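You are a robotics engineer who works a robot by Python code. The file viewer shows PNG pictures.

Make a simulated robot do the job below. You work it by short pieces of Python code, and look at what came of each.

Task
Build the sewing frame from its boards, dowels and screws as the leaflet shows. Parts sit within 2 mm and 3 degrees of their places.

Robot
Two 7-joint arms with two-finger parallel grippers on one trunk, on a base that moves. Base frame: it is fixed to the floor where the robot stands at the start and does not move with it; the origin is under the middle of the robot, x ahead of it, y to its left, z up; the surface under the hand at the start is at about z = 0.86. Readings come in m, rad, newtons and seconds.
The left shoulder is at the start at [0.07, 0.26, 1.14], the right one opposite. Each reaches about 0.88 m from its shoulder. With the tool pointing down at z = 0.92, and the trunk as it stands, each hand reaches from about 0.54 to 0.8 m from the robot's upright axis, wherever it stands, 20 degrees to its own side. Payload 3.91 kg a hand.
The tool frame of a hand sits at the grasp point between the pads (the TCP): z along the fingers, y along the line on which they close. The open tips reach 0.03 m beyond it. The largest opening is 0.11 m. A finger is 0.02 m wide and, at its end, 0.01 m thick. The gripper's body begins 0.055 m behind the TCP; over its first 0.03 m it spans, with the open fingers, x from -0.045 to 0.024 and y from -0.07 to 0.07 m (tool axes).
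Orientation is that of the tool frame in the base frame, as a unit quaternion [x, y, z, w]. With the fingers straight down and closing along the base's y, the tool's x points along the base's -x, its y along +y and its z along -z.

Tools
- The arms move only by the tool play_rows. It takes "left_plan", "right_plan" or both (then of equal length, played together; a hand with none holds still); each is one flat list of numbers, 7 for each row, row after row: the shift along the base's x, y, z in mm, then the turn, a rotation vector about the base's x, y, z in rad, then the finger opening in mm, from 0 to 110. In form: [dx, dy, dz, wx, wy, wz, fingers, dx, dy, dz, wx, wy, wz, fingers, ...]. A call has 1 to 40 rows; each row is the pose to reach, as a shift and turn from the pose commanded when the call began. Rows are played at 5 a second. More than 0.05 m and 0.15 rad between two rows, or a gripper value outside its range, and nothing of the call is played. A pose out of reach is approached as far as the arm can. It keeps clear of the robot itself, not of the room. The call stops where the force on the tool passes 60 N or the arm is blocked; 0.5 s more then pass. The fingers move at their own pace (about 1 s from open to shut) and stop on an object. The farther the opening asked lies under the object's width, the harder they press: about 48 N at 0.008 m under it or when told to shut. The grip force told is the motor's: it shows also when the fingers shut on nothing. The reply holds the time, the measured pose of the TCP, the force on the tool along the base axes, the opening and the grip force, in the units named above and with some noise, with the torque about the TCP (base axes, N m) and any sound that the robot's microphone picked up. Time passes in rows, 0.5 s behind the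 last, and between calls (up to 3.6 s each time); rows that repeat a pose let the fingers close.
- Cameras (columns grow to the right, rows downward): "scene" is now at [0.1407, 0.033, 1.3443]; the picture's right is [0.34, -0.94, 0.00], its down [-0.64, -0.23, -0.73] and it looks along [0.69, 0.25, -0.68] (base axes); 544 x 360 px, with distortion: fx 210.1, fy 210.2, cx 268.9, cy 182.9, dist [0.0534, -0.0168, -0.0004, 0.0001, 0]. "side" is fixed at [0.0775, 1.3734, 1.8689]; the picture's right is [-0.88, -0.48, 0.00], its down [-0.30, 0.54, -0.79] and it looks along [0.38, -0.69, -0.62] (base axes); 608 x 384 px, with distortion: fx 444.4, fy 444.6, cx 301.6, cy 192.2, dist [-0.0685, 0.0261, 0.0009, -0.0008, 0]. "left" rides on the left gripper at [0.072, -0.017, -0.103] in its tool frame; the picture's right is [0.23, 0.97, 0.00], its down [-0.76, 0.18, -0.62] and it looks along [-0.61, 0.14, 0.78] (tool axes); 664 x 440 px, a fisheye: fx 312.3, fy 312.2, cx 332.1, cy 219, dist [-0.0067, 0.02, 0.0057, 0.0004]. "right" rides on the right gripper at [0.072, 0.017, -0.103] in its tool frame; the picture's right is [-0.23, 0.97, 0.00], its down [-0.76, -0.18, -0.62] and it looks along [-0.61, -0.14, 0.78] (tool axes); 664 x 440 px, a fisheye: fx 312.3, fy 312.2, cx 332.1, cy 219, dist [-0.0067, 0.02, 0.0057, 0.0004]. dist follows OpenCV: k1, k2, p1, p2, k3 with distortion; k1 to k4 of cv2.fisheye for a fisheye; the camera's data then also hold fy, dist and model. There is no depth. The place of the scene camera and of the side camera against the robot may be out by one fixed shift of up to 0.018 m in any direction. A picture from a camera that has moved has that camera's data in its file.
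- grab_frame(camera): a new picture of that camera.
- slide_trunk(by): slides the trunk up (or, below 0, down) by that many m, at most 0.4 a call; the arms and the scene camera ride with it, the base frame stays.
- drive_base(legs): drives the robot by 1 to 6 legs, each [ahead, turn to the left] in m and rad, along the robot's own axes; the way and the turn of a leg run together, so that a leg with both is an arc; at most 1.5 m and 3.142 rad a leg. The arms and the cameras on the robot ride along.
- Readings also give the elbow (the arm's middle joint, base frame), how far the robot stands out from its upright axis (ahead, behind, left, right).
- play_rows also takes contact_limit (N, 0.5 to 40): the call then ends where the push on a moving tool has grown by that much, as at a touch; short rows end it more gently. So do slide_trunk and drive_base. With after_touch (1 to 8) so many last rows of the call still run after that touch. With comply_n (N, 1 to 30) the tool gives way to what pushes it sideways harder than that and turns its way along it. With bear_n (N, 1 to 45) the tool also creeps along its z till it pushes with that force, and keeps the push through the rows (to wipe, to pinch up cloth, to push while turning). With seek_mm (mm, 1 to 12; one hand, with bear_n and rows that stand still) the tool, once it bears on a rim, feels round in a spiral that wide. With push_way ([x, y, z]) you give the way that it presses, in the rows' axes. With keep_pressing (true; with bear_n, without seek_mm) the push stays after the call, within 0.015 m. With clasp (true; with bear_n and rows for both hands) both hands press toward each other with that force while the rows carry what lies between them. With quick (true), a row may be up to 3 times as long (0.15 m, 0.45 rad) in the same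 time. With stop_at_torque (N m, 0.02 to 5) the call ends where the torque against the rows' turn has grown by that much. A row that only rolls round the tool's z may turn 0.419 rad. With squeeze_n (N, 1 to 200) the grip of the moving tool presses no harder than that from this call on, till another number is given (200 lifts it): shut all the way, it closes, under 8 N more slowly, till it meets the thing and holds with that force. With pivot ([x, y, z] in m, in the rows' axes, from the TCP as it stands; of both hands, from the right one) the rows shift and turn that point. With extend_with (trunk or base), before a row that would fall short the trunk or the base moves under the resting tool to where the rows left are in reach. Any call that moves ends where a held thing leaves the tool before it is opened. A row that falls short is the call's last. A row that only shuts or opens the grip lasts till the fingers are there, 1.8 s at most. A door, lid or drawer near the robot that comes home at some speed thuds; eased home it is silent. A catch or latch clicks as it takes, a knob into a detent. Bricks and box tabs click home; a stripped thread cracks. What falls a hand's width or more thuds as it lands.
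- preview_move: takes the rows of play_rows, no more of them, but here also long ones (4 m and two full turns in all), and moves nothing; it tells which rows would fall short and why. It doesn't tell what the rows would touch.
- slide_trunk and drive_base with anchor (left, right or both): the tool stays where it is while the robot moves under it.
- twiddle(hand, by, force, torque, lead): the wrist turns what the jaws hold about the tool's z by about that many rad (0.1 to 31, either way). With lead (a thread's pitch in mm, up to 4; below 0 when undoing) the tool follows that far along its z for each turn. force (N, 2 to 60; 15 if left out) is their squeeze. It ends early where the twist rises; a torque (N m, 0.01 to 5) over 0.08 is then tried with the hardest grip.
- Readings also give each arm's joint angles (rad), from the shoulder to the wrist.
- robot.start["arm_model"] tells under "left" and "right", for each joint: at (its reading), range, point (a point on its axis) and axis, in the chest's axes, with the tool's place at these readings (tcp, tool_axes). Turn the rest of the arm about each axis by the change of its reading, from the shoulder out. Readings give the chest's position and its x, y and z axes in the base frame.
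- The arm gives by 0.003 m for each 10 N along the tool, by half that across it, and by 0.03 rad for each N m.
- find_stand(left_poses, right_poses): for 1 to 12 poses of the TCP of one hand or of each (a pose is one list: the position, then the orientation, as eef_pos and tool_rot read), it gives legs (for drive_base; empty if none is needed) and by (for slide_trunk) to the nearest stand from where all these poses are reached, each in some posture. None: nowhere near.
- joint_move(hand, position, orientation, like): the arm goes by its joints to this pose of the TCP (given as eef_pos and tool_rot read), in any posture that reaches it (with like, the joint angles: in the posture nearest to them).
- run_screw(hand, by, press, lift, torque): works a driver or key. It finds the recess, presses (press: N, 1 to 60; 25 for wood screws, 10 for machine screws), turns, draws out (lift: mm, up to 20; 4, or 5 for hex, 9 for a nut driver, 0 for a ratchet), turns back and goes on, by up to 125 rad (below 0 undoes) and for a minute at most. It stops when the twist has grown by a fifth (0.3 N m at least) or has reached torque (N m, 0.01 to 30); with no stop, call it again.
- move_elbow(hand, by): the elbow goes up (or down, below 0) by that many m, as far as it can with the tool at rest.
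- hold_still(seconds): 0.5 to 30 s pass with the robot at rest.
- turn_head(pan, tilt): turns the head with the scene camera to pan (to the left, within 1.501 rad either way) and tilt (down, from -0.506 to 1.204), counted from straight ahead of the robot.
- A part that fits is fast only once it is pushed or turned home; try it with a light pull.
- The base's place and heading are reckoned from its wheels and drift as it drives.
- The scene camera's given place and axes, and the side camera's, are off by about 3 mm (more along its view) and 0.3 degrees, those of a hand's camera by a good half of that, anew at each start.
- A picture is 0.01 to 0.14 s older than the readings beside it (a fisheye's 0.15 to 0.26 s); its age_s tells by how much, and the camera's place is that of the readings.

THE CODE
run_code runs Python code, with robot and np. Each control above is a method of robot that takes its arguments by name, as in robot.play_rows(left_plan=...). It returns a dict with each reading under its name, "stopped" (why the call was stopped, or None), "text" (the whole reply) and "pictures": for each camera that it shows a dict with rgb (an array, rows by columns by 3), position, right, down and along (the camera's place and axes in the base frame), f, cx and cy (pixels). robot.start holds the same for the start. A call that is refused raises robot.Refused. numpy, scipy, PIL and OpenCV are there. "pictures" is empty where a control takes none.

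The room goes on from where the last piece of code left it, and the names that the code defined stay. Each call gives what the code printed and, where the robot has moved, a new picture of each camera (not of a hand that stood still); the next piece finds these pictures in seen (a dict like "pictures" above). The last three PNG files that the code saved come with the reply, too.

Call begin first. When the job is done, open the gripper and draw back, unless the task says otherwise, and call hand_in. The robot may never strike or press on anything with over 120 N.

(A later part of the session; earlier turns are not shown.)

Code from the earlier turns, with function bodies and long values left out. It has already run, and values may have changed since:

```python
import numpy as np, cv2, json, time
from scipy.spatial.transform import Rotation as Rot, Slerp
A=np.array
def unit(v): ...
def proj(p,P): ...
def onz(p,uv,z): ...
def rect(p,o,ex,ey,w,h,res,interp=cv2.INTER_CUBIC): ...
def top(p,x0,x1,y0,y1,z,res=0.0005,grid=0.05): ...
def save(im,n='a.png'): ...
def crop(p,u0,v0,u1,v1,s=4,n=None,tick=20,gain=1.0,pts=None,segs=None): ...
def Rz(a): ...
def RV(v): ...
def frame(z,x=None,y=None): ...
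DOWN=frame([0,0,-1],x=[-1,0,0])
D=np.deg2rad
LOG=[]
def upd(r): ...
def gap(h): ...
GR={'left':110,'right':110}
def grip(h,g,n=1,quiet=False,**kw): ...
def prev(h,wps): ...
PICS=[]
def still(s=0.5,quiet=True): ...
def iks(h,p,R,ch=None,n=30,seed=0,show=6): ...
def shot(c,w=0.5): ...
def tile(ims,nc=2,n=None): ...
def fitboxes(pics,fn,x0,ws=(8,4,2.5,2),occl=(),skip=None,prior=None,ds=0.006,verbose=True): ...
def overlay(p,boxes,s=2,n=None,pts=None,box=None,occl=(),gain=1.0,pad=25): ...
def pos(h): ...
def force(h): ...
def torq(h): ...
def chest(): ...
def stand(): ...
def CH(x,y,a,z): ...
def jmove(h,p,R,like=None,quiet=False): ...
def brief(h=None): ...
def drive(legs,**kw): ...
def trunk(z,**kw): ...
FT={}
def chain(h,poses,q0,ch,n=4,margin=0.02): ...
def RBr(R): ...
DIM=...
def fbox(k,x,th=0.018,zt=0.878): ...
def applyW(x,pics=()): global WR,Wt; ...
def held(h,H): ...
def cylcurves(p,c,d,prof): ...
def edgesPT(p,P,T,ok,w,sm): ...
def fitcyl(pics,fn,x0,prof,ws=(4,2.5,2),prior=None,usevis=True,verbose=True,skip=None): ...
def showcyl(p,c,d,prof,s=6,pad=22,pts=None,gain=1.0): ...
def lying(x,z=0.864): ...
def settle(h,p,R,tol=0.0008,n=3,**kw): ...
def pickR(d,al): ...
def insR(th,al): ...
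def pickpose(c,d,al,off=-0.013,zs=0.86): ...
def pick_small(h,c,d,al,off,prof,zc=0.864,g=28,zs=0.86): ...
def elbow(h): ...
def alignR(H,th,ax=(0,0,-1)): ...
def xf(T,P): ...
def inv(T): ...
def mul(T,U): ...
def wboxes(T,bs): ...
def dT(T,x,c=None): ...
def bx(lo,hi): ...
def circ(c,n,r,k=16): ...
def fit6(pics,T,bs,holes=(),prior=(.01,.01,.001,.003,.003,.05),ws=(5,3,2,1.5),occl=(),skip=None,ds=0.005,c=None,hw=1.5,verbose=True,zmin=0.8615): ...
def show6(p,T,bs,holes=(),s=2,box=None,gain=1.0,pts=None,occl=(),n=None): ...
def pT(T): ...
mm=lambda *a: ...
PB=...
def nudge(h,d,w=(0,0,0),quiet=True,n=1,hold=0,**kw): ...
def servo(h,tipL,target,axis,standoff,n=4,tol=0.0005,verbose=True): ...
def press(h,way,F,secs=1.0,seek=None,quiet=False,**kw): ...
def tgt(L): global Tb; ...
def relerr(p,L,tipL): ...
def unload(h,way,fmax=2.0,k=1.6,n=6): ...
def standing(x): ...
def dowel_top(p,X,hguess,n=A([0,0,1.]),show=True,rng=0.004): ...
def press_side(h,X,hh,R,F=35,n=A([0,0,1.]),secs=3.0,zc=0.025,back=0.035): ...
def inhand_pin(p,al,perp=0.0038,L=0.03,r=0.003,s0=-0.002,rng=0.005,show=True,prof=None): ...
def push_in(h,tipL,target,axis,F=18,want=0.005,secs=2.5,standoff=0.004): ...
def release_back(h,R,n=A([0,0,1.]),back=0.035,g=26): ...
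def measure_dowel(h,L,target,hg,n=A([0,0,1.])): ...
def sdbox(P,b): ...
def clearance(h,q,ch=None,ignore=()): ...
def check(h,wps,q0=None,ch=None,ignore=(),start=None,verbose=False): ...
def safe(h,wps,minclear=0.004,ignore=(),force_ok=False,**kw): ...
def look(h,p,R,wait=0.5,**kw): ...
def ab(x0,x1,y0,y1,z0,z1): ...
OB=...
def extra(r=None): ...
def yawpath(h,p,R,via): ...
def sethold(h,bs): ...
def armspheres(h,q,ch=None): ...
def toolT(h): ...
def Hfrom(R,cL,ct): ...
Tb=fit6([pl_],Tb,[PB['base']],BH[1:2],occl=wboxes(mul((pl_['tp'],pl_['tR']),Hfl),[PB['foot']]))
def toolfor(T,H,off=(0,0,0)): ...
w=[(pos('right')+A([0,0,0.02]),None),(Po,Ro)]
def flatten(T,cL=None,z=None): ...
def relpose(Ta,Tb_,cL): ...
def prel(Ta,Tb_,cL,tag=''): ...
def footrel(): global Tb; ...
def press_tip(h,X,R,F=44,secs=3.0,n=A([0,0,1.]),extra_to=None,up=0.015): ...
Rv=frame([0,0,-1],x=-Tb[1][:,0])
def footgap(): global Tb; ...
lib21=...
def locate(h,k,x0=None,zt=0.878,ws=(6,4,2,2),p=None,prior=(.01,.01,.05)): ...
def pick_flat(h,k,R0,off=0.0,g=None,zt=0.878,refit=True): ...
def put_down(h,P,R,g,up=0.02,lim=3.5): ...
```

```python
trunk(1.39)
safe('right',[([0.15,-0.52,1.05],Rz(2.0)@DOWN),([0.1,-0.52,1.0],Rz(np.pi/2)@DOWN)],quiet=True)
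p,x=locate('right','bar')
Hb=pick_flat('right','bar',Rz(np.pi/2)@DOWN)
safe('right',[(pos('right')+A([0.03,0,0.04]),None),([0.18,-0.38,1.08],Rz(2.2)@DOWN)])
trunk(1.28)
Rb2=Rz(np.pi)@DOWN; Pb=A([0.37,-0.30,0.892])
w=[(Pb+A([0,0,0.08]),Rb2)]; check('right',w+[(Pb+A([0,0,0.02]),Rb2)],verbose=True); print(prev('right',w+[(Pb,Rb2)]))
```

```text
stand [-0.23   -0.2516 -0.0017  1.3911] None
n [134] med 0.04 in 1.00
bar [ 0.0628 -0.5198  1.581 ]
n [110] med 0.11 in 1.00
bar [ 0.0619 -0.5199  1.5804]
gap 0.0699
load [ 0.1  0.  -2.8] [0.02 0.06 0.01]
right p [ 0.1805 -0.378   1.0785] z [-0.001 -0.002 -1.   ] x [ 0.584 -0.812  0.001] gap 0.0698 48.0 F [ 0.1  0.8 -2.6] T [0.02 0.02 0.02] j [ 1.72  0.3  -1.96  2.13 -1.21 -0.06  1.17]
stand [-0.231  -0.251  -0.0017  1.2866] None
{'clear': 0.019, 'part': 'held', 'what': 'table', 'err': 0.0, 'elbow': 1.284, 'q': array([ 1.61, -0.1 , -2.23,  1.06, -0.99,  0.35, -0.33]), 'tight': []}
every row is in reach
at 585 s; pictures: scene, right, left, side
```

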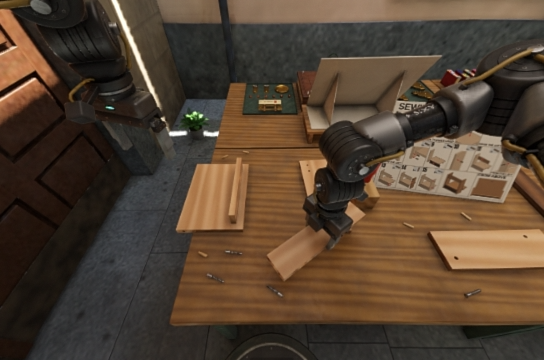

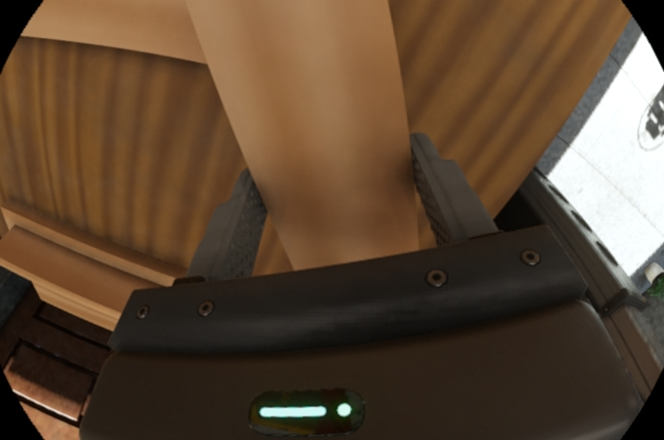

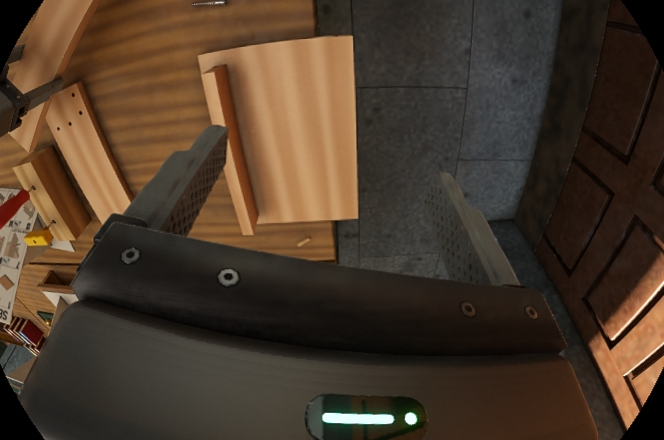

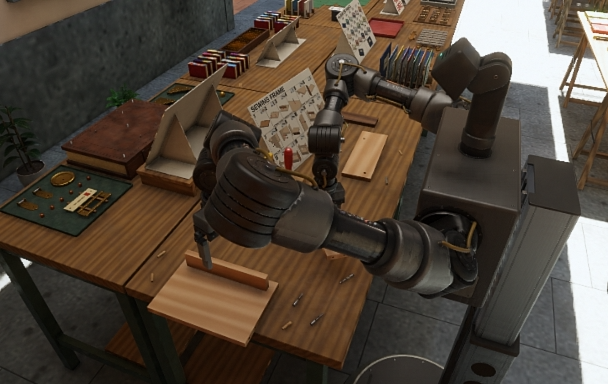

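```python
safe('right',w,quiet=True); put_down('right',Pb,Rb2,90)
nudge('right',[0,0,0.07],n=4); FT['bar']=A([0.37,-0.30,0.0]); locate('right','bar')
P=A([0.36,-0.439,0.908]); Rd=Rz(np.pi+0.06)@DOWN
safe('right',[([0.33,-0.40,0.97],Rd),(P+A([0,0,0.03]),Rd)],g=60,quiet=True); locate('right','LU')
nudge('right',[0,0,-0.036],n=14,contact_limit=3,quiet=False)
def drag(h,d,w=(0,0,0),F=12,step=0.006):
    n=max(2,int(max(np.linalg.norm(d)/step,np.linalg.norm(w)/0.03))); rows=[0,0,0,0,0,0,GR[h]]*4
    for i in range(1,n+1): rows+=list(WR.T@A(d,float)*1000*i/n)+list(WR.T@A(w,float)*i/n)+[GR[h]]
    r=upd(robot.play_rows(**{h+'_plan':[float(x) for x in rows]},bear_n=F,push_way=[0,0,-1])); brief(h); extra()
drag('right',[-0.05,0,0])
p=shot('right'); x=FT['LU']-A([0.05,0,0]); locate('right','LU',x,p=p,ws=(10,6,3,2),prior=(.05,.01,.05)); overlay(p,OB['LU'],2,'a.png');
```

```text
down at [0.2 1.3 0.3] [ 0.4  0.4 -0.7]
n [118] med 0.07 in 1.00
bar [ 0.3701 -0.3     0.0007]
n [58] med 0.60 in 0.54
LU [ 0.3944 -0.4371  0.0749]
right p [ 0.3591 -0.4394  0.907 ] z [ 0.004  0.004 -1.   ] x [0.998 0.063 0.004] gap 0.0598 0.0 F [-0.  -0.1 -0.1] T [ 0.03  0.01 -0.02] j [ 1.63  0.26 -2.18  1.34 -1.    0.18 -0.52]
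STOPPED: stopped in row 13 (right hand): the force on the tool changed by as much as was asked; the commanded pose now lies on the row's line, as far along as the tool got
right p [ 0.3119 -0.438   0.9074] z [ 0.004 -0.    -1.   ] x [0.998 0.061 0.004] gap 0.0598 0.2 F [ 2.7  0.3 10.5] T [-0.04  0.03  0.  ] j [ 1.64  0.33 -2.14  1.57 -1.02  0.06 -0.4 ]
n [54] med 0.07 in 1.00
LU [ 0.3444 -0.4362  0.0655]
at 602 s; pictures: scene, right, side, a.png
```

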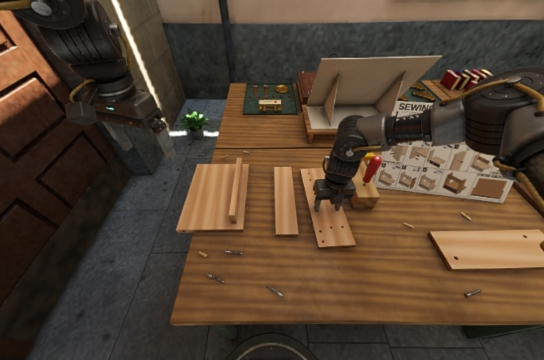

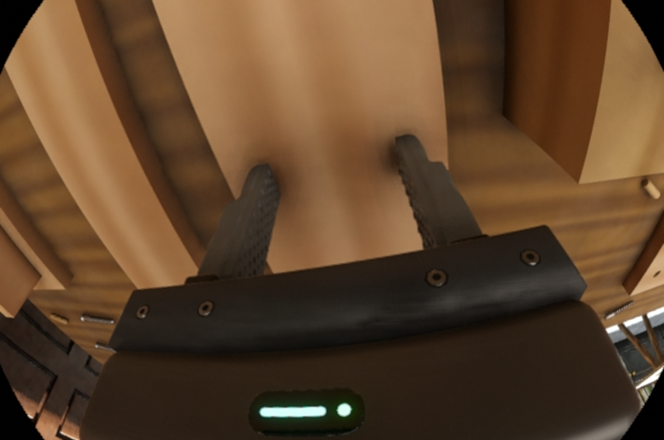

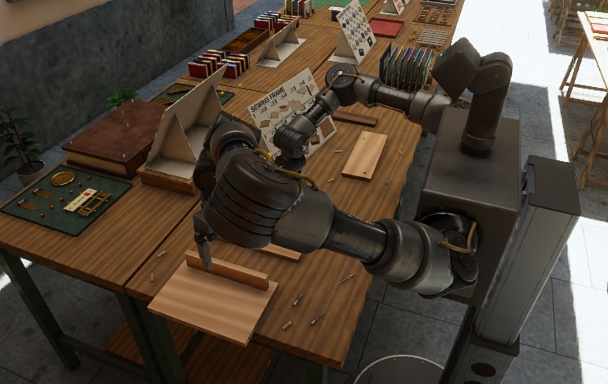

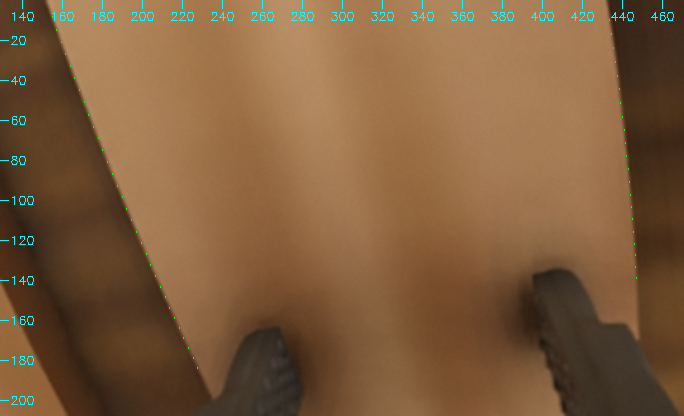

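```python
drag('right',[-0.13,-0.01,0])
unload('right',[0,0,-1]); nudge('right',[0,0,0.02],n=2)
safe('right',[([0.28,-0.44,0.93],Rd)],quiet=True,ignore=('LU',))
nudge('right',[0,0,-0.03],n=12,contact_limit=3)
drag('right',[-0.10,-0.006,0]); unload('right',[0,0,-1]); nudge('right',[0,0,0.02],n=2)
safe('right',[([0.17,-0.46,1.03],Rd)],g=110,quiet=True,ignore=('LU',))
p,x=locate('right','LU',[0.115,-0.452,0.065],ws=(12,8,4,2),prior=(.05,.02,.05)); overlay(p,OB['LU'],2,'a.png')
for sx in (-0.35,-0.45,-0.55):
    for cz in (1.2,1.35):
        ch=CH(sx,-0.25,0,cz)
        for xd in (1,-1):
            print(sx,cz,xd,end=' '); o=iks('right',[-0.03,-0.46,0.869],frame([1,0.06,0],x=[0,xd,0]),ch,n=10,show=1)
            if not o: print()
```

```text
right p [ 0.1809 -0.4478  0.9085] z [ 0.004 -0.    -1.   ] x [0.998 0.061 0.004] gap 0.0598 0.0 F [ 3.8  1.5 11.8] T [-0.   -0.03 -0.03] j [ 1.62  0.45 -2.12  2.09 -1.08 -0.22 -0.06]
right p [ 0.1792 -0.4448  0.9075] z [ 0.002  0.002 -1.   ] x [0.998 0.065 0.002] gap 0.0598 0.0 F [ 3.3 -0.3 12.1] T [-0.09 -0.03  0.06] j [ 1.62  0.45 -2.1   2.1  -1.1  -0.21 -0.05]
n [148] med 0.31 in 0.99
LU [ 0.1143 -0.4482  0.0595]
-0.35 1.2 1 [-0.68  0.29 -0.51  2.32  0.51  0.04  1.46] m 0.20 elbow [-0.49 -0.6   0.9 ]
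-0.35 1.2 -1 [-0.79 -0.01 -0.14  2.32  0.04  0.04 -1.68] m 0.20 elbow [-0.53 -0.5   0.91]
-0.35 1.35 1 [-0.64  0.04 -0.18  1.77  0.12  0.44  1.55] m 0.44 elbow [-0.48 -0.52  1.03]
-0.35 1.35 -1 [-0.4   0.41 -0.9   1.71  0.96  0.31 -1.28] m 0.50 elbow [-0.4  -0.64  1.01]
-0.45 1.2 1 [-0.08  0.56 -1.08  2.19  1.1  -0.2   1.58] m 0.32 elbow [-0.39 -0.69  0.87]
-0.45 1.2 -1 [-0.21  0.49 -0.86  2.2   0.9  -0.19 -1.58] m 0.31 elbow [-0.43 -0.67  0.86]
-0.45 1.35 1 [-0.12  0.43 -1.02  1.6   1.01  0.12  1.97] m 0.46 elbow [-0.41 -0.64  1.  ]
-0.45 1.35 -1 [-0.21  0.37 -0.83  1.62  0.84  0.18 -1.25] m 0.62 elbow [-0.43 -0.63  0.99]
-0.55 1.2 1 [-0.11  0.27 -0.5   2.01  0.48 -0.27  1.64] m 0.50 elbow [-0.49 -0.6   0.83]
-0.55 1.2 -1 [ 0.01  0.43 -0.77  2.    0.75 -0.31 -1.43] m 0.51 elbow [-0.45 -0.65  0.85]
-0.55 1.35 1 [ 0.08  0.37 -0.98  1.42  0.89  0.04  2.07] m 0.57 elbow [-0.43 -0.62  0.99]
-0.55 1.35 -1 [-0.01  0.3  -0.75  1.45  0.7   0.12 -1.19] m 0.70 elbow [-0.46 -0.6   0.98]
at 624 s; pictures: scene, right, side, a.png
```

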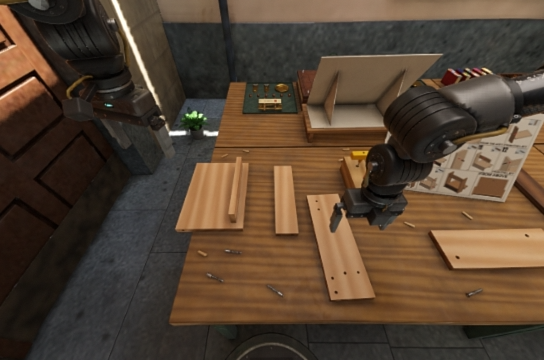

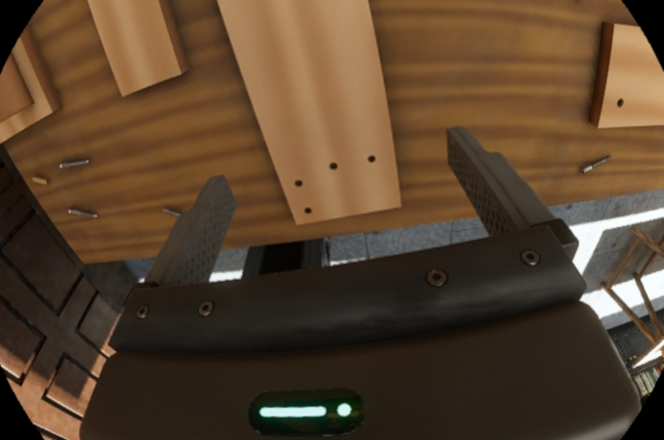

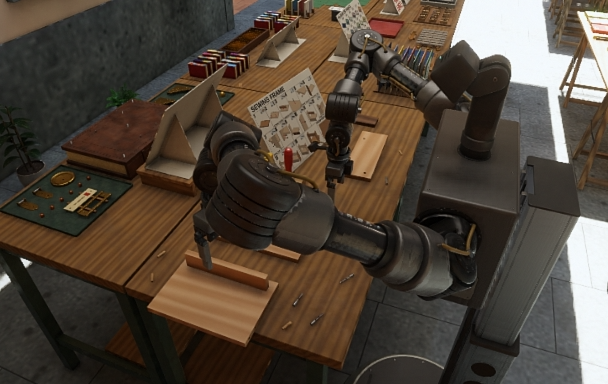

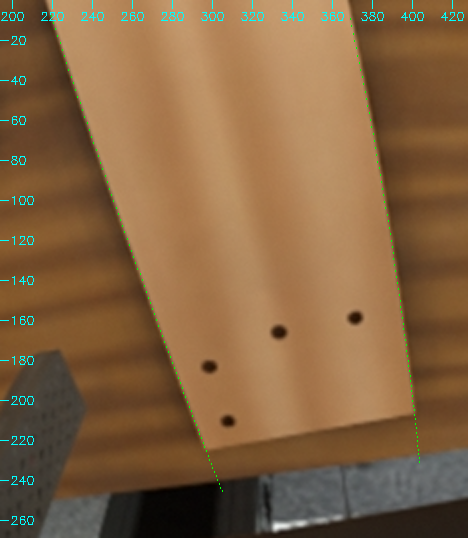

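```python
LUH=[(17,16.5,.0038),(17,50.5,.0038),(53.7,61,.0038),(89.7,61,.0034),(28.3,267.6,.0038),(28.3,301.5,.0032)]
LUHin=[(mm(-150,Y,Z),A([1.,0,0]),r) for Y,Z,r in LUH]
Xh=onz(p,[(308,210.5),(298.5,183.5),(333.5,166),(371.5,159)],0.878); print(Xh)
def rigid(PL,PW):
    a=PL.mean(0);b=PW.mean(0); R=Rot.align_vectors(PW-b,PL-a)[0].as_matrix(); return (b-R@a,R)
TLU=rigid(A([h[0] for h in LUHin[:4]]),Xh); TLU=flatten(TLU,mm(-150,56,165),0.878)
TLU=fit6([p],TLU,[PB['LU']],LUHin,c=xf(TLU,mm(-150,56,60))); print(pT(TLU),xf(TLU,mm(-150,56,0)),xf(TLU,mm(-150,56,330)))
```

```text
[[ 0.054  -0.4128  0.878 ]
 [ 0.0879 -0.4106  0.878 ]
 [ 0.1014 -0.4473  0.878 ]
 [ 0.1033 -0.4833  0.878 ]]
fit n [171] med 0.13 in 0.91 d [1.3 0.2 1.1] [ 0.06 -0.04 -0.24]
o [ 0.0381 -0.3969  1.0291] X [-0.0007 -0.001   1.    ] Y [ 0.0585 -0.9983 -0.001 ] Z [0.9983 0.0585 0.0008] [ 0.0415 -0.4527  0.879 ] [ 0.3709 -0.4334  0.8793]
at 624 s; pictures: none, as the robot has not moved
```

```python
OB['LU']=wboxes(TLU,[PB['LU']]); u=TLU[1][:,2]; Rd=frame([0,0,-1],x=u)
P=xf(TLU,mm(-150,56,330+22)); P[2]=0.895
safe('right',[(P+A([0,0,0.06]),Rd),(P,Rd)],g=70,quiet=True,step=0.02)
safe('right',[(P-u*0.110,Rd)],step=0.005,contact_limit=10)
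nudge('right',u*0.01); nudge('right',[0,0,0.06],n=3)
safe('right',[([0.12,-0.46,1.0],Rd)],g=110,quiet=True)
p=shot('right'); TLU=(TLU[0]-u*0.098,TLU[1]); TLU=fit6([p],flatten(TLU,mm(-150,56,165),0.878),[PB['LU']],LUHin,c=xf(TLU,mm(-150,56,60))); print(xf(TLU,mm(-150,56,0)),xf(TLU,mm(-150,56,330)))
OB['LU']=wboxes(TLU,[PB['LU']]); show6(p,TLU,[PB['LU']],LUHin,n='a.png');
```

```text
right p [ 0.2829 -0.4377  0.8971] z [ 0.  0. -1.] x [0.998 0.06  0.   ] gap 0.0701 0.4 F [ 1.3  0.6 -0.1] T [ 0.01 -0.03 -0.02] j [ 1.62  0.37 -2.12  1.69 -1.03 -0.01 -0.33]
fit n [139] med 0.13 in 0.85 d [-0.1 -0.8  1.3] [0.05 0.   0.11]
[-0.0564 -0.4593  0.8793] [ 0.273  -0.4394  0.8793]
at 637 s; pictures: scene, right, side, a.png
```

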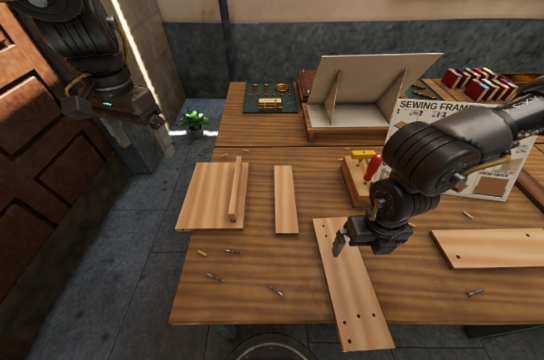

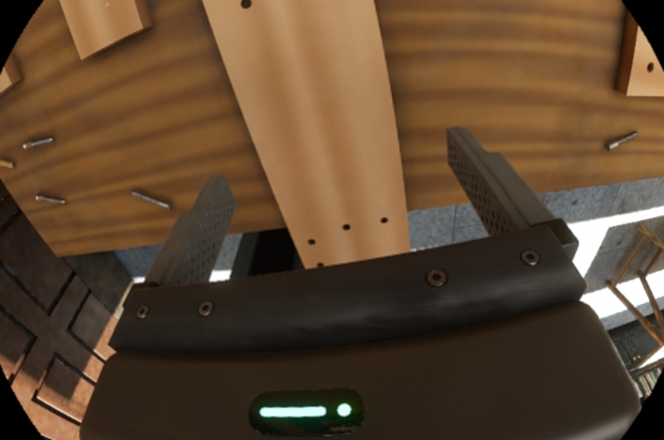

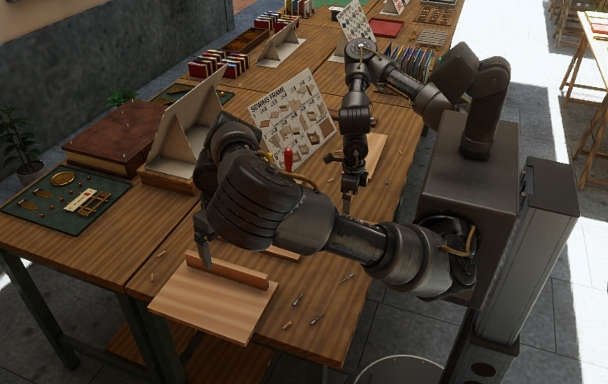

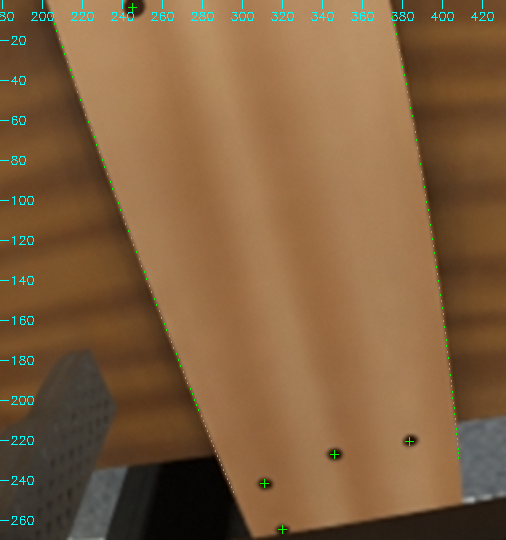

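```python
safe('right',[([0.2,-0.5,1.15],Rd)],quiet=True,g=50)
drive([[-0.30,0]])
p=look('right',[0.05,-0.46,1.05],Rd)
T=fit6([p],flatten(TLU,mm(-150,56,165),0.878),[PB['LU']],LUHin,c=xf(TLU,mm(-150,56,60)),ws=(8,5,3,2)); d,w=prel(TLU,T,mm(-150,56,60))
c0=xf(TLU,mm(-150,56,60)); c1=xf(T,mm(-150,56,60)); sh_=c1-Rz(w[2])@c0
applyW([sh_[0],sh_[1],w[2]],[p]); print(stand())
Pg=xf(TLU,mm(-159,56,20)); Pg[2]=0.869
for xd in(-1,1):
    Rg2=frame(u*A([1,1,0]),x=[0,xd,0]); o=iks('right',Pg,Rg2,n=14,show=2)
    poses=[(Pg,Rg2),(Pg+A([0,-0.18,0.01]),Rg2)]+[(Pg+A([0,-0.18,0.056*np.sin(a)]),RV(-u*a)@Rg2) for a in (0.5,1.0,1.57)]
    print(chain('right',poses,o[0],chest()))
```

```text
stand [-0.529  -0.252  -0.0036  1.2806] None
fit n [140] med 0.14 in 0.84 d [-0.4 -1.9  0.6] [ 0.04 -0.01  0.08]
 off [-0.4  -1.94 -0.68] turn deg [-0.02 -0.01  0.08]
[-0.5256 -0.2488 -0.0048  1.2789]
[-0.07  0.4  -0.8   1.8   0.77 -0.07 -1.33] m 0.69 elbow [-0.46 -0.64  0.92]
[-0.24  0.17 -0.38  1.82  0.34  0.01 -1.5 ] m 0.57 elbow [-0.52 -0.56  0.91]
([array([-0.0731,  0.4027, -0.8031,  1.7969,  0.7715, -0.0706, -1.3297]), array([-0.1527,  0.7745, -0.6355,  1.7594,  0.6875,  0.0078, -0.9174]), array([-0.126 ,  0.8304, -0.7001,  1.814 ,  0.7439, -0.0474, -1.4065]), array([-0.0992,  0.8865, -0.7535,  1.8792,  0.7905, -0.1065, -1.9044]), array([-0.0666,  0.9216, -0.8126,  1.9051,  0.8341, -0.1361, -2.4673])], 0.0)
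[ 0.04  0.48 -1.03  1.78  0.96 -0.13  1.88] m 0.50 elbow [-0.43 -0.66  0.93]
[-0.27  0.07 -0.23  1.83  0.18  0.02  1.58] m 0.47 elbow [-0.53 -0.53  0.91]
([array([ 0.0406,  0.4811, -1.0264,  1.777 ,  0.9627, -0.1258,  1.8843]), array([-0.0199,  0.8656, -0.9112,  1.7398,  0.8843, -0.0464,  2.3039]), array([ 0.0146,  0.9117, -0.9706,  1.7969,  0.9257, -0.096 ,  1.8014]), array([ 0.0484,  0.9593, -1.0192,  1.865 ,  0.959 , -0.148 ,  1.2907]), array([ 0.083 ,  0.9852, -1.0706,  1.8925,  0.9902, -0.174 ,  0.7204])], 0.0)
at 643 s; pictures: scene, right, left, side
```

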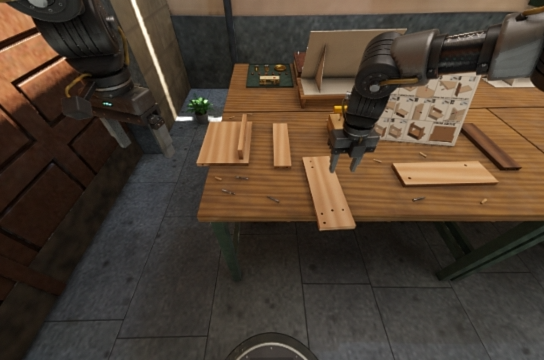

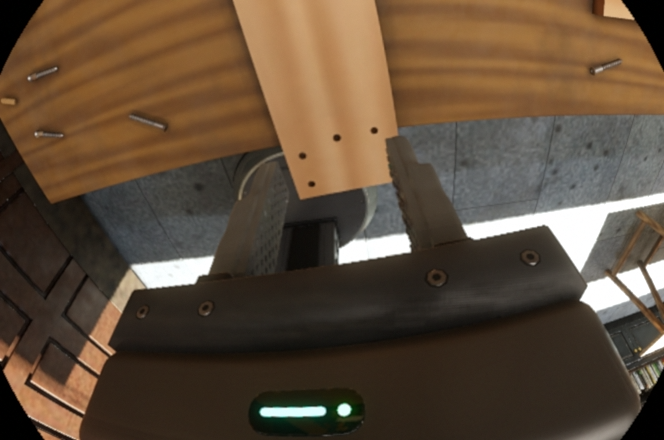

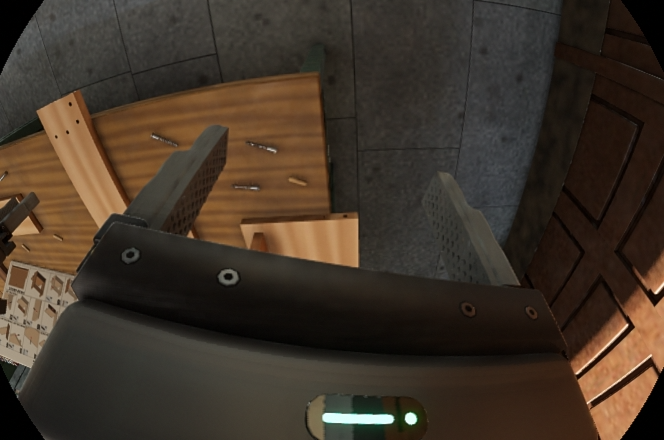

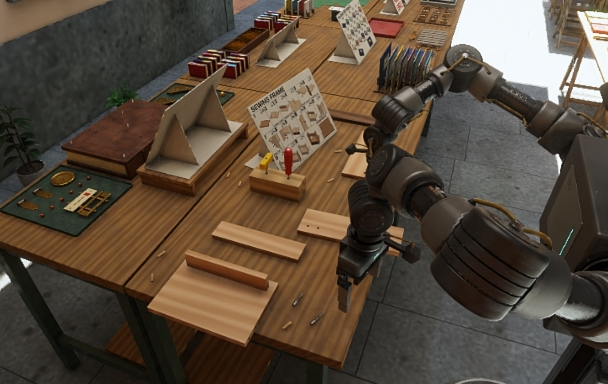

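```python
u=unit(u*A([1,1,0])); Rg2=frame(u,x=[0,-1,0])
safe('right',[([-0.05,-0.55,1.17],Rd)],quiet=True)
jmove('right',Pg-u*0.04+A([0,-0.05,0.22]),Rg2,like=[0.2,0.5,-0.8,2.1,0.8,-0.4,-1.4])
safe('right',[(Pg-u*0.07+A([0,0,0.1]),Rg2),(Pg-u*0.07,Rg2)],g=50); print(elbow('right'))
settle('right',Pg-u*0.07,Rg2)
safe('right',[(Pg,Rg2)],step=0.008,contact_limit=5)
grip('right',0,2)
HLU_=mul(inv(toolT('right')),TLU); OB.pop('LU')
nudge('right',[0,0,0.012],n=4); still(0.5); brief('right')
```

```text
Traceback (most recent call last):
  File "code89", line 4, in <module>
    jmove('right',Pg-u*0.04+A([0,-0.05,0.22]),Rg2,like=[0.2,0.5,-0.8,2.1,0.8,-0.4,-1.4])
    ~~~~~^^^^^^^^^^^^^^^^^^^^^^^^^^^^^^^^^^^^^^^^^^^^^^^^^^^^^^^^^^^^^^^^^^^^^^^^^^^^^^^
Refused: it found no way there; nothing moved
at 645 s; pictures: scene, right, side
```

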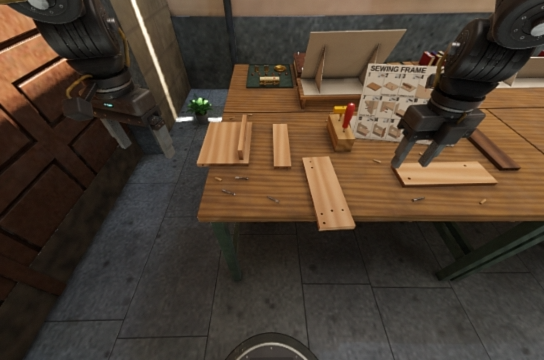

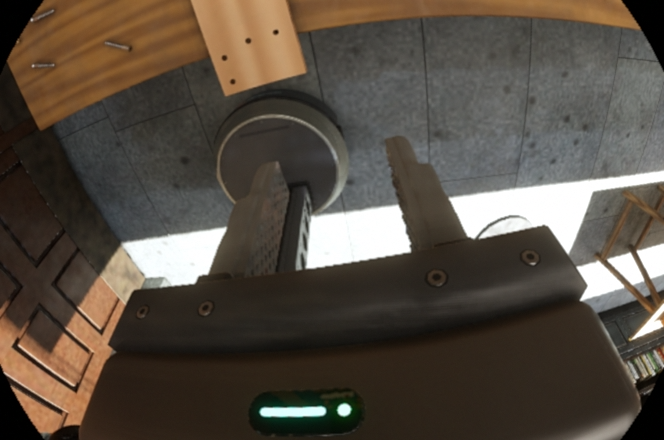

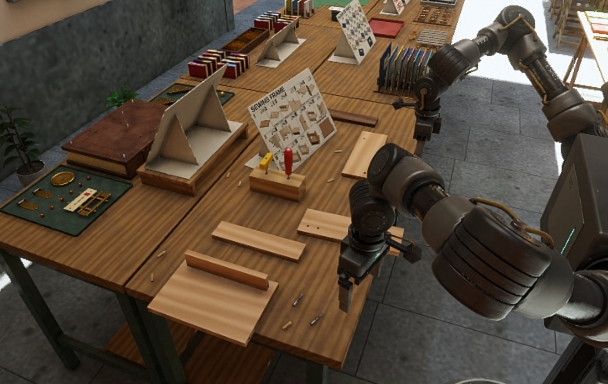

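```python
Rin=frame([0.5,0.87,0],x=[0.87,-0.5,0])
w1=[([0.03,-0.42,1.08],Rin),([0.08,-0.48,1.04],Rg2),(Pg-u*0.07+A([0,0,0.10]),Rg2),(Pg-u*0.07,Rg2)]
for i in range(1,5): check('right',w1[:i],verbose=True)
print(prev('right',w1))
```

```text
{'clear': 0.13, 'part': 'body', 'what': 'LU', 'err': 0.0, 'elbow': 1.198, 'q': array([ 1.26,  0.97, -1.88,  1.91,  0.43,  0.17, -0.36]), 'tight': []}
{'clear': 0.09, 'part': 'body', 'what': 'LU', 'err': 0.0, 'elbow': 1.077, 'q': array([ 0.87,  0.7 , -1.68,  1.96,  1.27, -0.74, -1.08]), 'tight': []}
{'clear': 0.055, 'part': 'body', 'what': 'LU', 'err': 0.0, 'elbow': 0.965, 'q': array([ 0.21,  0.64, -1.5 ,  2.25,  1.46, -0.26, -1.6 ]), 'tight': [(5, 0.01)]}
{'clear': 0.055, 'part': 'body', 'what': 'LU', 'err': 0.0, 'elbow': 0.953, 'q': array([ 0.17,  0.59, -1.53,  1.85,  1.41, -0.16, -1.25]), 'tight': [(5, 0.01)]}
every row is in reach
at 645 s; pictures: scene, side
```

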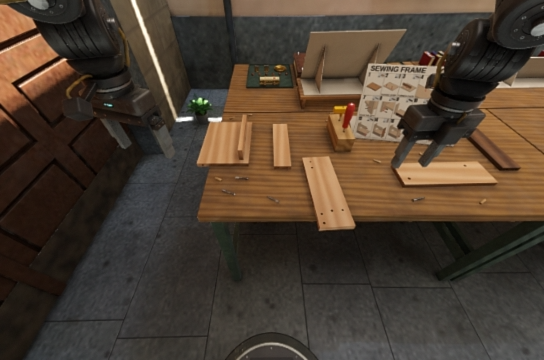

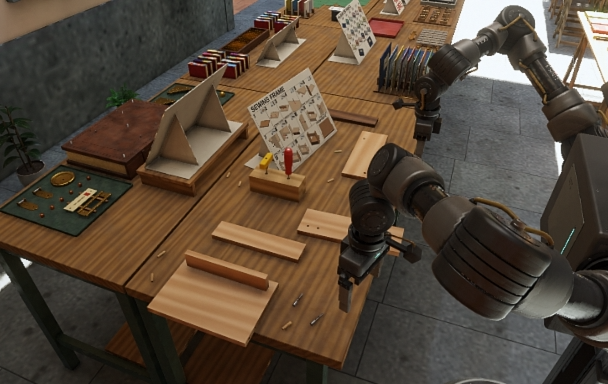

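```python
for w in w1: safe('right',[w],quiet=True)
settle('right',Pg-u*0.07,Rg2); brief('right'); print(elbow('right'))
safe('right',[(Pg,Rg2)],step=0.008,contact_limit=5)
grip('right',0,2)
HLU_=mul(inv(toolT('right')),TLU); OB.pop('LU')
nudge('right',[0,0,0.014],n=4); still(0.5); brief('right')
```

```text
(elbow [-0.45 -0.69  0.95] model [-0.39 -0.71  0.96] [(5, 0.01)] )
right p [-0.1062 -0.4623  0.869 ] z [0.998 0.057 0.001] x [ 0.057 -0.998 -0.001] gap 0.0508 0.1 F [-0.3 -0.6  0. ] T [-0.03 -0.05 -0.02] j [-0.03  0.56 -1.2   1.89  1.16 -0.07 -1.31]
[-0.4552 -0.6835  0.9417]
right p [-0.0364 -0.4581  0.8681] z [0.998 0.057 0.001] x [ 0.057 -0.998 -0.001] gap 0.0508 0.0 F [0.2 0.7 0.7] T [-0.   -0.02  0.02] j [ 0.1   0.51 -1.14  1.76  1.05 -0.15 -1.22]
right p [-0.0368 -0.4575  0.8681] z [0.998 0.066 0.002] x [ 0.066 -0.998  0.   ] gap 0.0177 47.8 F [-0.3 -0.   1.3] T [-0.01  0.06  0.03] j [ 0.1   0.51 -1.14  1.76  1.04 -0.15 -1.22]
right p [-0.0361 -0.4578  0.8824] z [ 0.998  0.067 -0.009] x [ 0.067 -0.998  0.004] gap 0.0177 48.4 F [ 0.1 -0.  -4.5] T [-0.02  0.66 -0.01] j [ 0.12  0.53 -1.16  1.82  1.06 -0.2  -1.25]
at 662 s; pictures: scene, right, side
```

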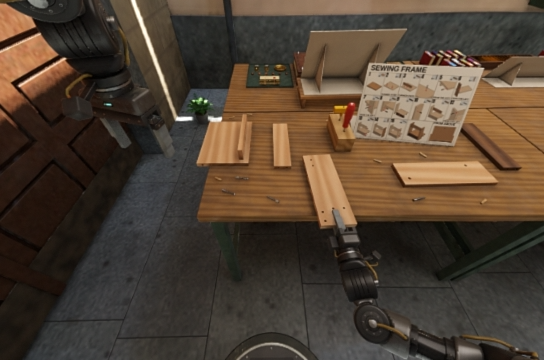

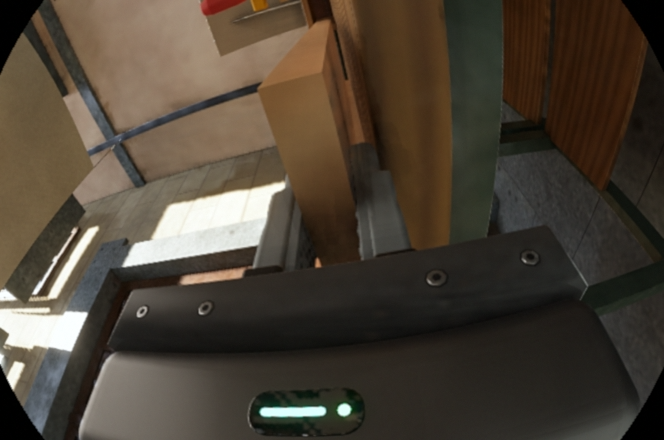

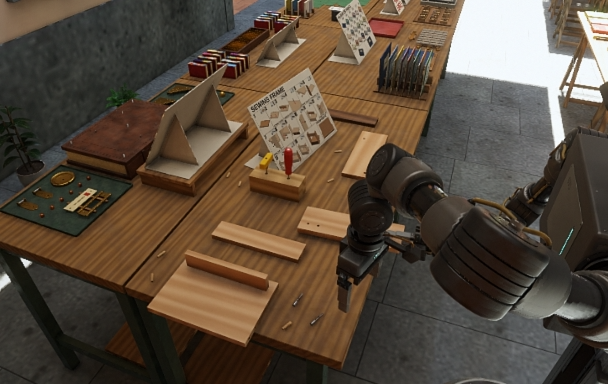

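```python
Rg3=frame([1,0.02,0],x=[0,-1,0]); u3=Rg3[:,2]
def rp(a,y,cl=0.004,x=-0.036): return (A([x,y,0.86+cl+0.056*np.sin(a)+0.009*np.cos(a)]),RV(-u3*a)@Rg3)
safe('right',[(A([-0.036,-0.60,0.882]),Rg3)],step=0.015,quiet=True)
w=[rp(a,-0.60-0.055*a/(np.pi/2)) for a in np.linspace(0.1,np.pi/2,14)]
safe('right',w,step=0.01,rstep=0.06,contact_limit=8); still(0.5); brief('right')
Pe,Re=rp(np.pi/2,-0.655,0.002,0.0)
safe('right',[(Pe,Re)],step=0.006,contact_limit=6)
nudge('right',[0,0,-0.005],n=5,contact_limit=4,quiet=False); still(0.5); brief('right')
```

```text
right p [-0.0363 -0.6552  0.9207] z [ 1.     0.017 -0.007] x [0.007 0.001 1.   ] gap 0.0176 47.4 F [-0.6 -0.6 -4.1] T [-0.03  0.71 -0.03] j [ 0.16  1.01 -1.2   1.85  1.08 -0.2  -2.37]
right p [-0.0391 -0.6562  0.9202] z [ 1.    0.02 -0.  ] x [0.    0.001 1.   ] gap 0.0176 48.0 F [-0.3  0.5 -4.6] T [-0.03  0.66  0.01] j [ 0.16  1.01 -1.2   1.85  1.09 -0.2  -2.37]
right p [ 0.0022 -0.6548  0.9167] z [ 1.     0.02  -0.003] x [0.003 0.001 1.   ] gap 0.0176 48.1 F [ 0.5 -0.1 -5.5] T [0.01 0.64 0.02] j [ 0.24  0.96 -1.18  1.76  0.99 -0.22 -2.32]
right p [ 0.0012 -0.6547  0.9159] z [ 1.     0.021 -0.003] x [0.003 0.003 1.   ] gap 0.0176 47.6 F [-0.9  0.1 -0.4] T [-0.06  0.62  0.02] j [ 0.24  0.96 -1.18  1.75  0.99 -0.22 -2.32]
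STOPPED: stopped in row 5 (right hand): the force on the tool changed by as much as was asked; the commanded pose now lies on the row's line, as far along as the tool got
right p [ 0.0011 -0.6548  0.9159] z [ 1.     0.019 -0.   ] x [0.    0.003 1.   ] gap 0.0176 48.0 F [0.7 0.3 0.2] T [-0.05  0.56  0.  ] j [ 0.24  0.96 -1.18  1.75  0.99 -0.21 -2.32]
at 675 s; pictures: scene, right, side
```

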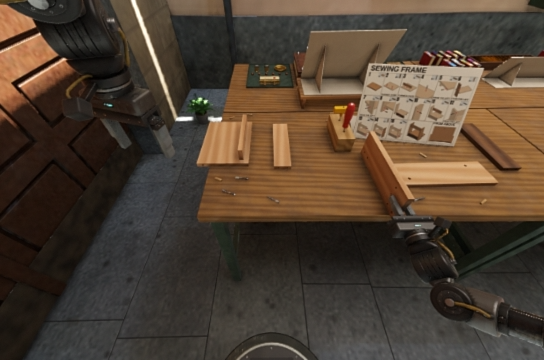

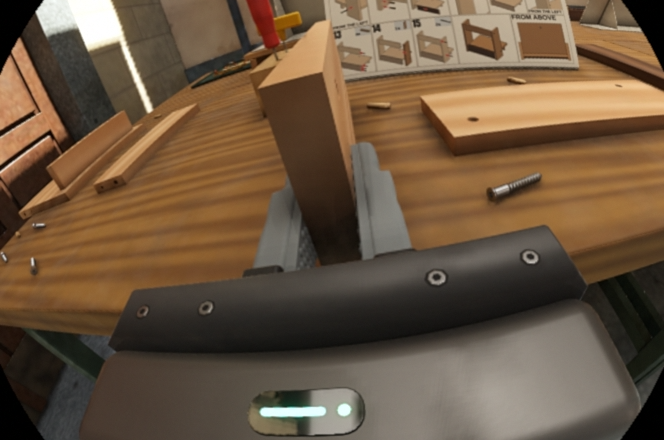

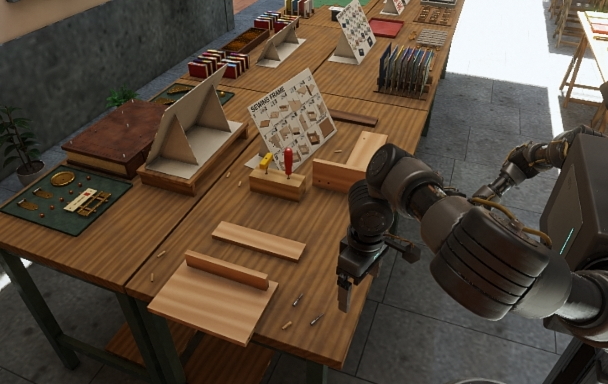

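```python
TLU=mul(toolT('right'),HLU_)
grip('right',30,2,quiet=True); grip('right',50,1,quiet=True)
nudge('right',[-0.075,0,0.004],n=8,contact_limit=4)
p=shot('right'); TLU=flatten(TLU,mm(-159,0,165),0.86); TLU=fit6([p],TLU,[PB['LU']],c=xf(TLU,mm(-159,56,0)),prior=(.004,.004,.001,.002,.002,.02)); print(pT(TLU)); OB['LU']=wboxes(TLU,[PB['LU']])
q=PICS[-2]
ps=shot('right')
uv=proj(ps,A([0.062,-0.755,0.865])); 
tile([show6(p,TLU,[PB['LU']],s=2),crop(ps,uv[0]-30,uv[1]-25,uv[0]+50,uv[1]+25,10,gain=1.3)],2,'a.png')
```

```text
fit n [195] med 0.22 in 0.77 d [-0.4 -2.6 -0.3] [ 0.   -0.04  0.38]
o [-0.0224 -0.4967  0.8597] X [-0.0234  0.9997  0.    ] Y [-0.0007 -0.      1.    ] Z [0.9997 0.0234 0.0007]
at 682 s; pictures: scene, right, side, a.png
```

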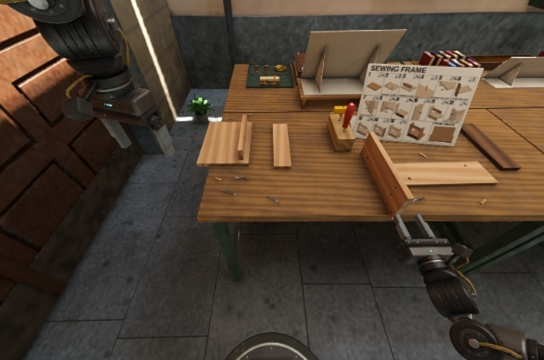

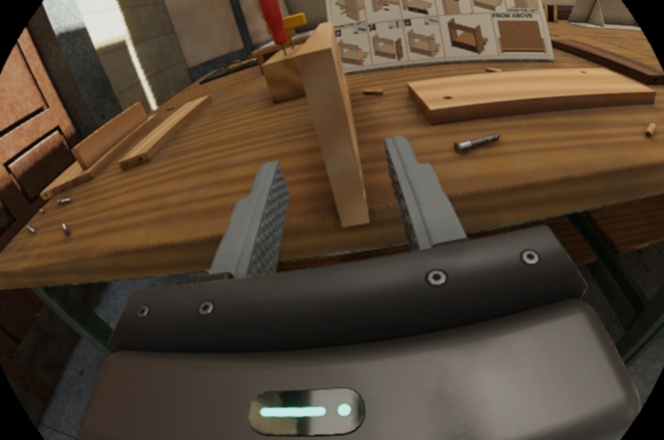

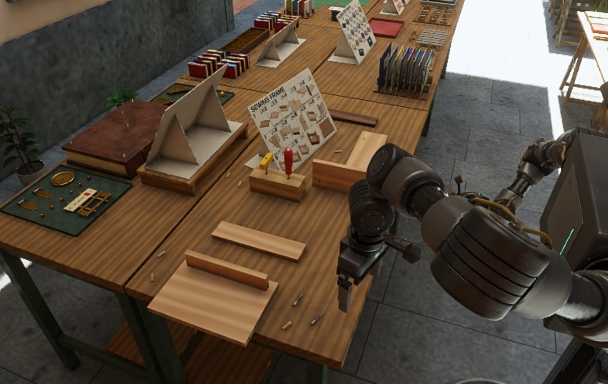

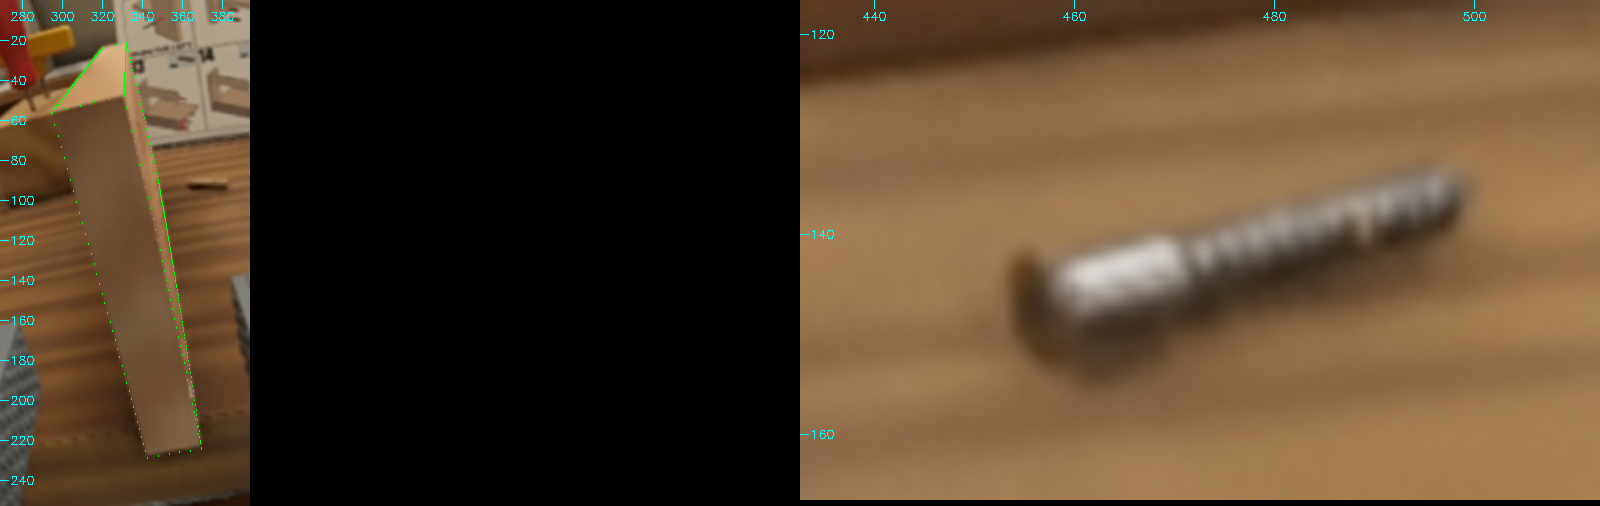

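```python
w1=[([-0.09,-0.6,0.96],RV(u3*0.6)@Re),([-0.06,-0.5,1.02],Rg2),([0.08,-0.46,1.06],Rg2),([0.03,-0.40,1.1],Rin),([0.0,-0.45,1.12],Rz(np.pi)@DOWN)]
print(check('right',w1)); 
for w in w1: safe('right',[w],quiet=True)
brief('right'); print(elbow('right'))
drive([[0.17,0.004]])
p1_=look('right',[0.10,-0.3,0.99],Rz(np.pi)@DOWN); 
save(top(p1_,0.0,0.2,-0.36,0.0,0.864,0.0003,0.02),'a.png')
```

```text
{'clear': 0.083, 'part': 'forearm', 'what': 'LU', 'err': 0.0, 'elbow': 0.98, 'q': array([ 1.93,  0.46, -1.79,  1.76, -1.46,  0.31, -0.3 ]), 'tight': [(5, 0.01)]}
right p [-0.0008 -0.4484  1.119 ] z [ 0.008 -0.003 -1.   ] x [ 1.    -0.004  0.008] gap 0.05 0.2 F [ 0.3  0.1 -0.5] T [-0.04  0.03  0.  ] j [ 2.    0.44 -1.9   1.77 -1.36  0.34 -0.27]
[-0.134  -0.6469  1.4187]
stand [-0.3598 -0.2496 -0.0021  1.2806] None
at 698 s; pictures: scene, right, left, side, a.png
```

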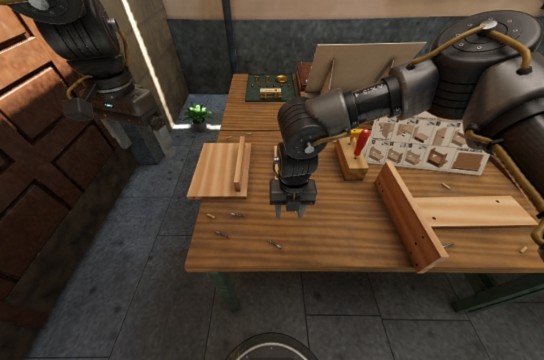

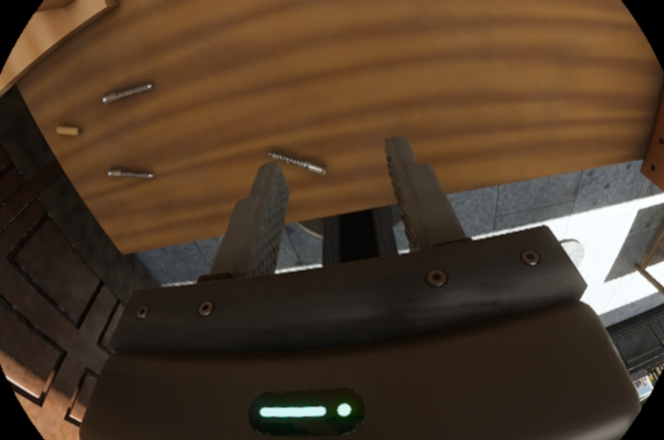

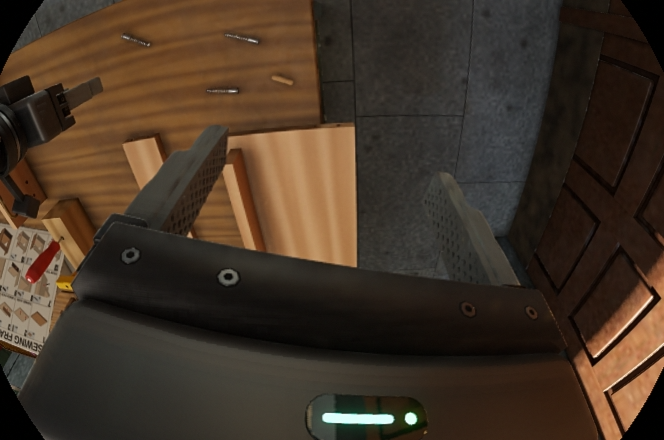

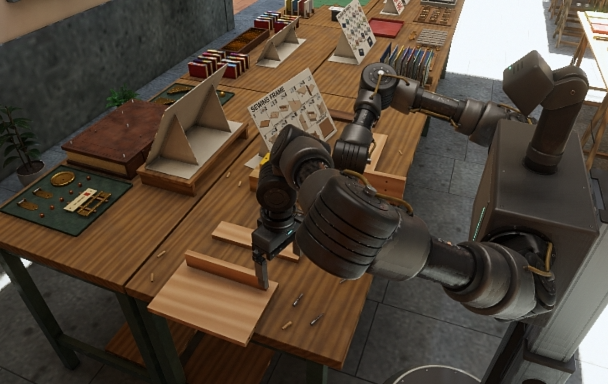

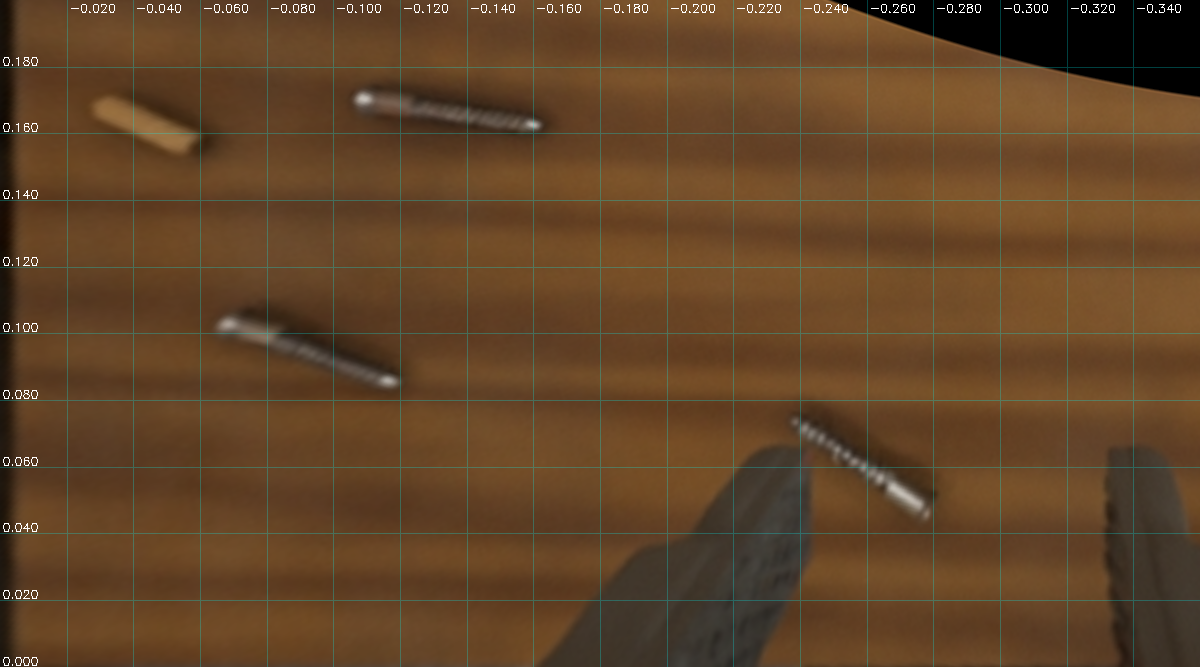

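```python
SCREW=([(-0.021,-0.011,0.0035),(-0.008,0.019,0.0030)],[(-0.025,0.005,-1)])
cS,dS=A([0.0605,-0.258,0.8645]),unit([0.57,0.82,0]); alS=D(15)
P,R=pickpose(cS,dS,alS,-0.020)
safe('right',[([0.08,-0.3,0.98],Rz(2.0)@DOWN),(P+A([0,0,0.02])-dS*0.015,R)],g=30,quiet=True)
p=shot('right')
im=rect(p,cS-dS*0.04-np.cross([0,0,1],dS)*0.02,dS,np.cross([0,0,1],dS),0.08,0.04,0.0001)
x=fitcyl([p],lambda x:lying(x,0.8645),[cS[0],cS[1],np.arctan2(dS[1],dS[0])],SCREW,prior=[.003,.003,.1]); print(x)
tile([(255*(im/255.)**0.7).astype(np.uint8),showcyl(p,*lying(x,0.8645),SCREW,s=8,gain=1.4)],2,'a.png')
```

```text
n [54] med 0.41 in 0.67
[ 0.0618 -0.2568  1.0458]
at 703 s; pictures: scene, right, side, a.png
```

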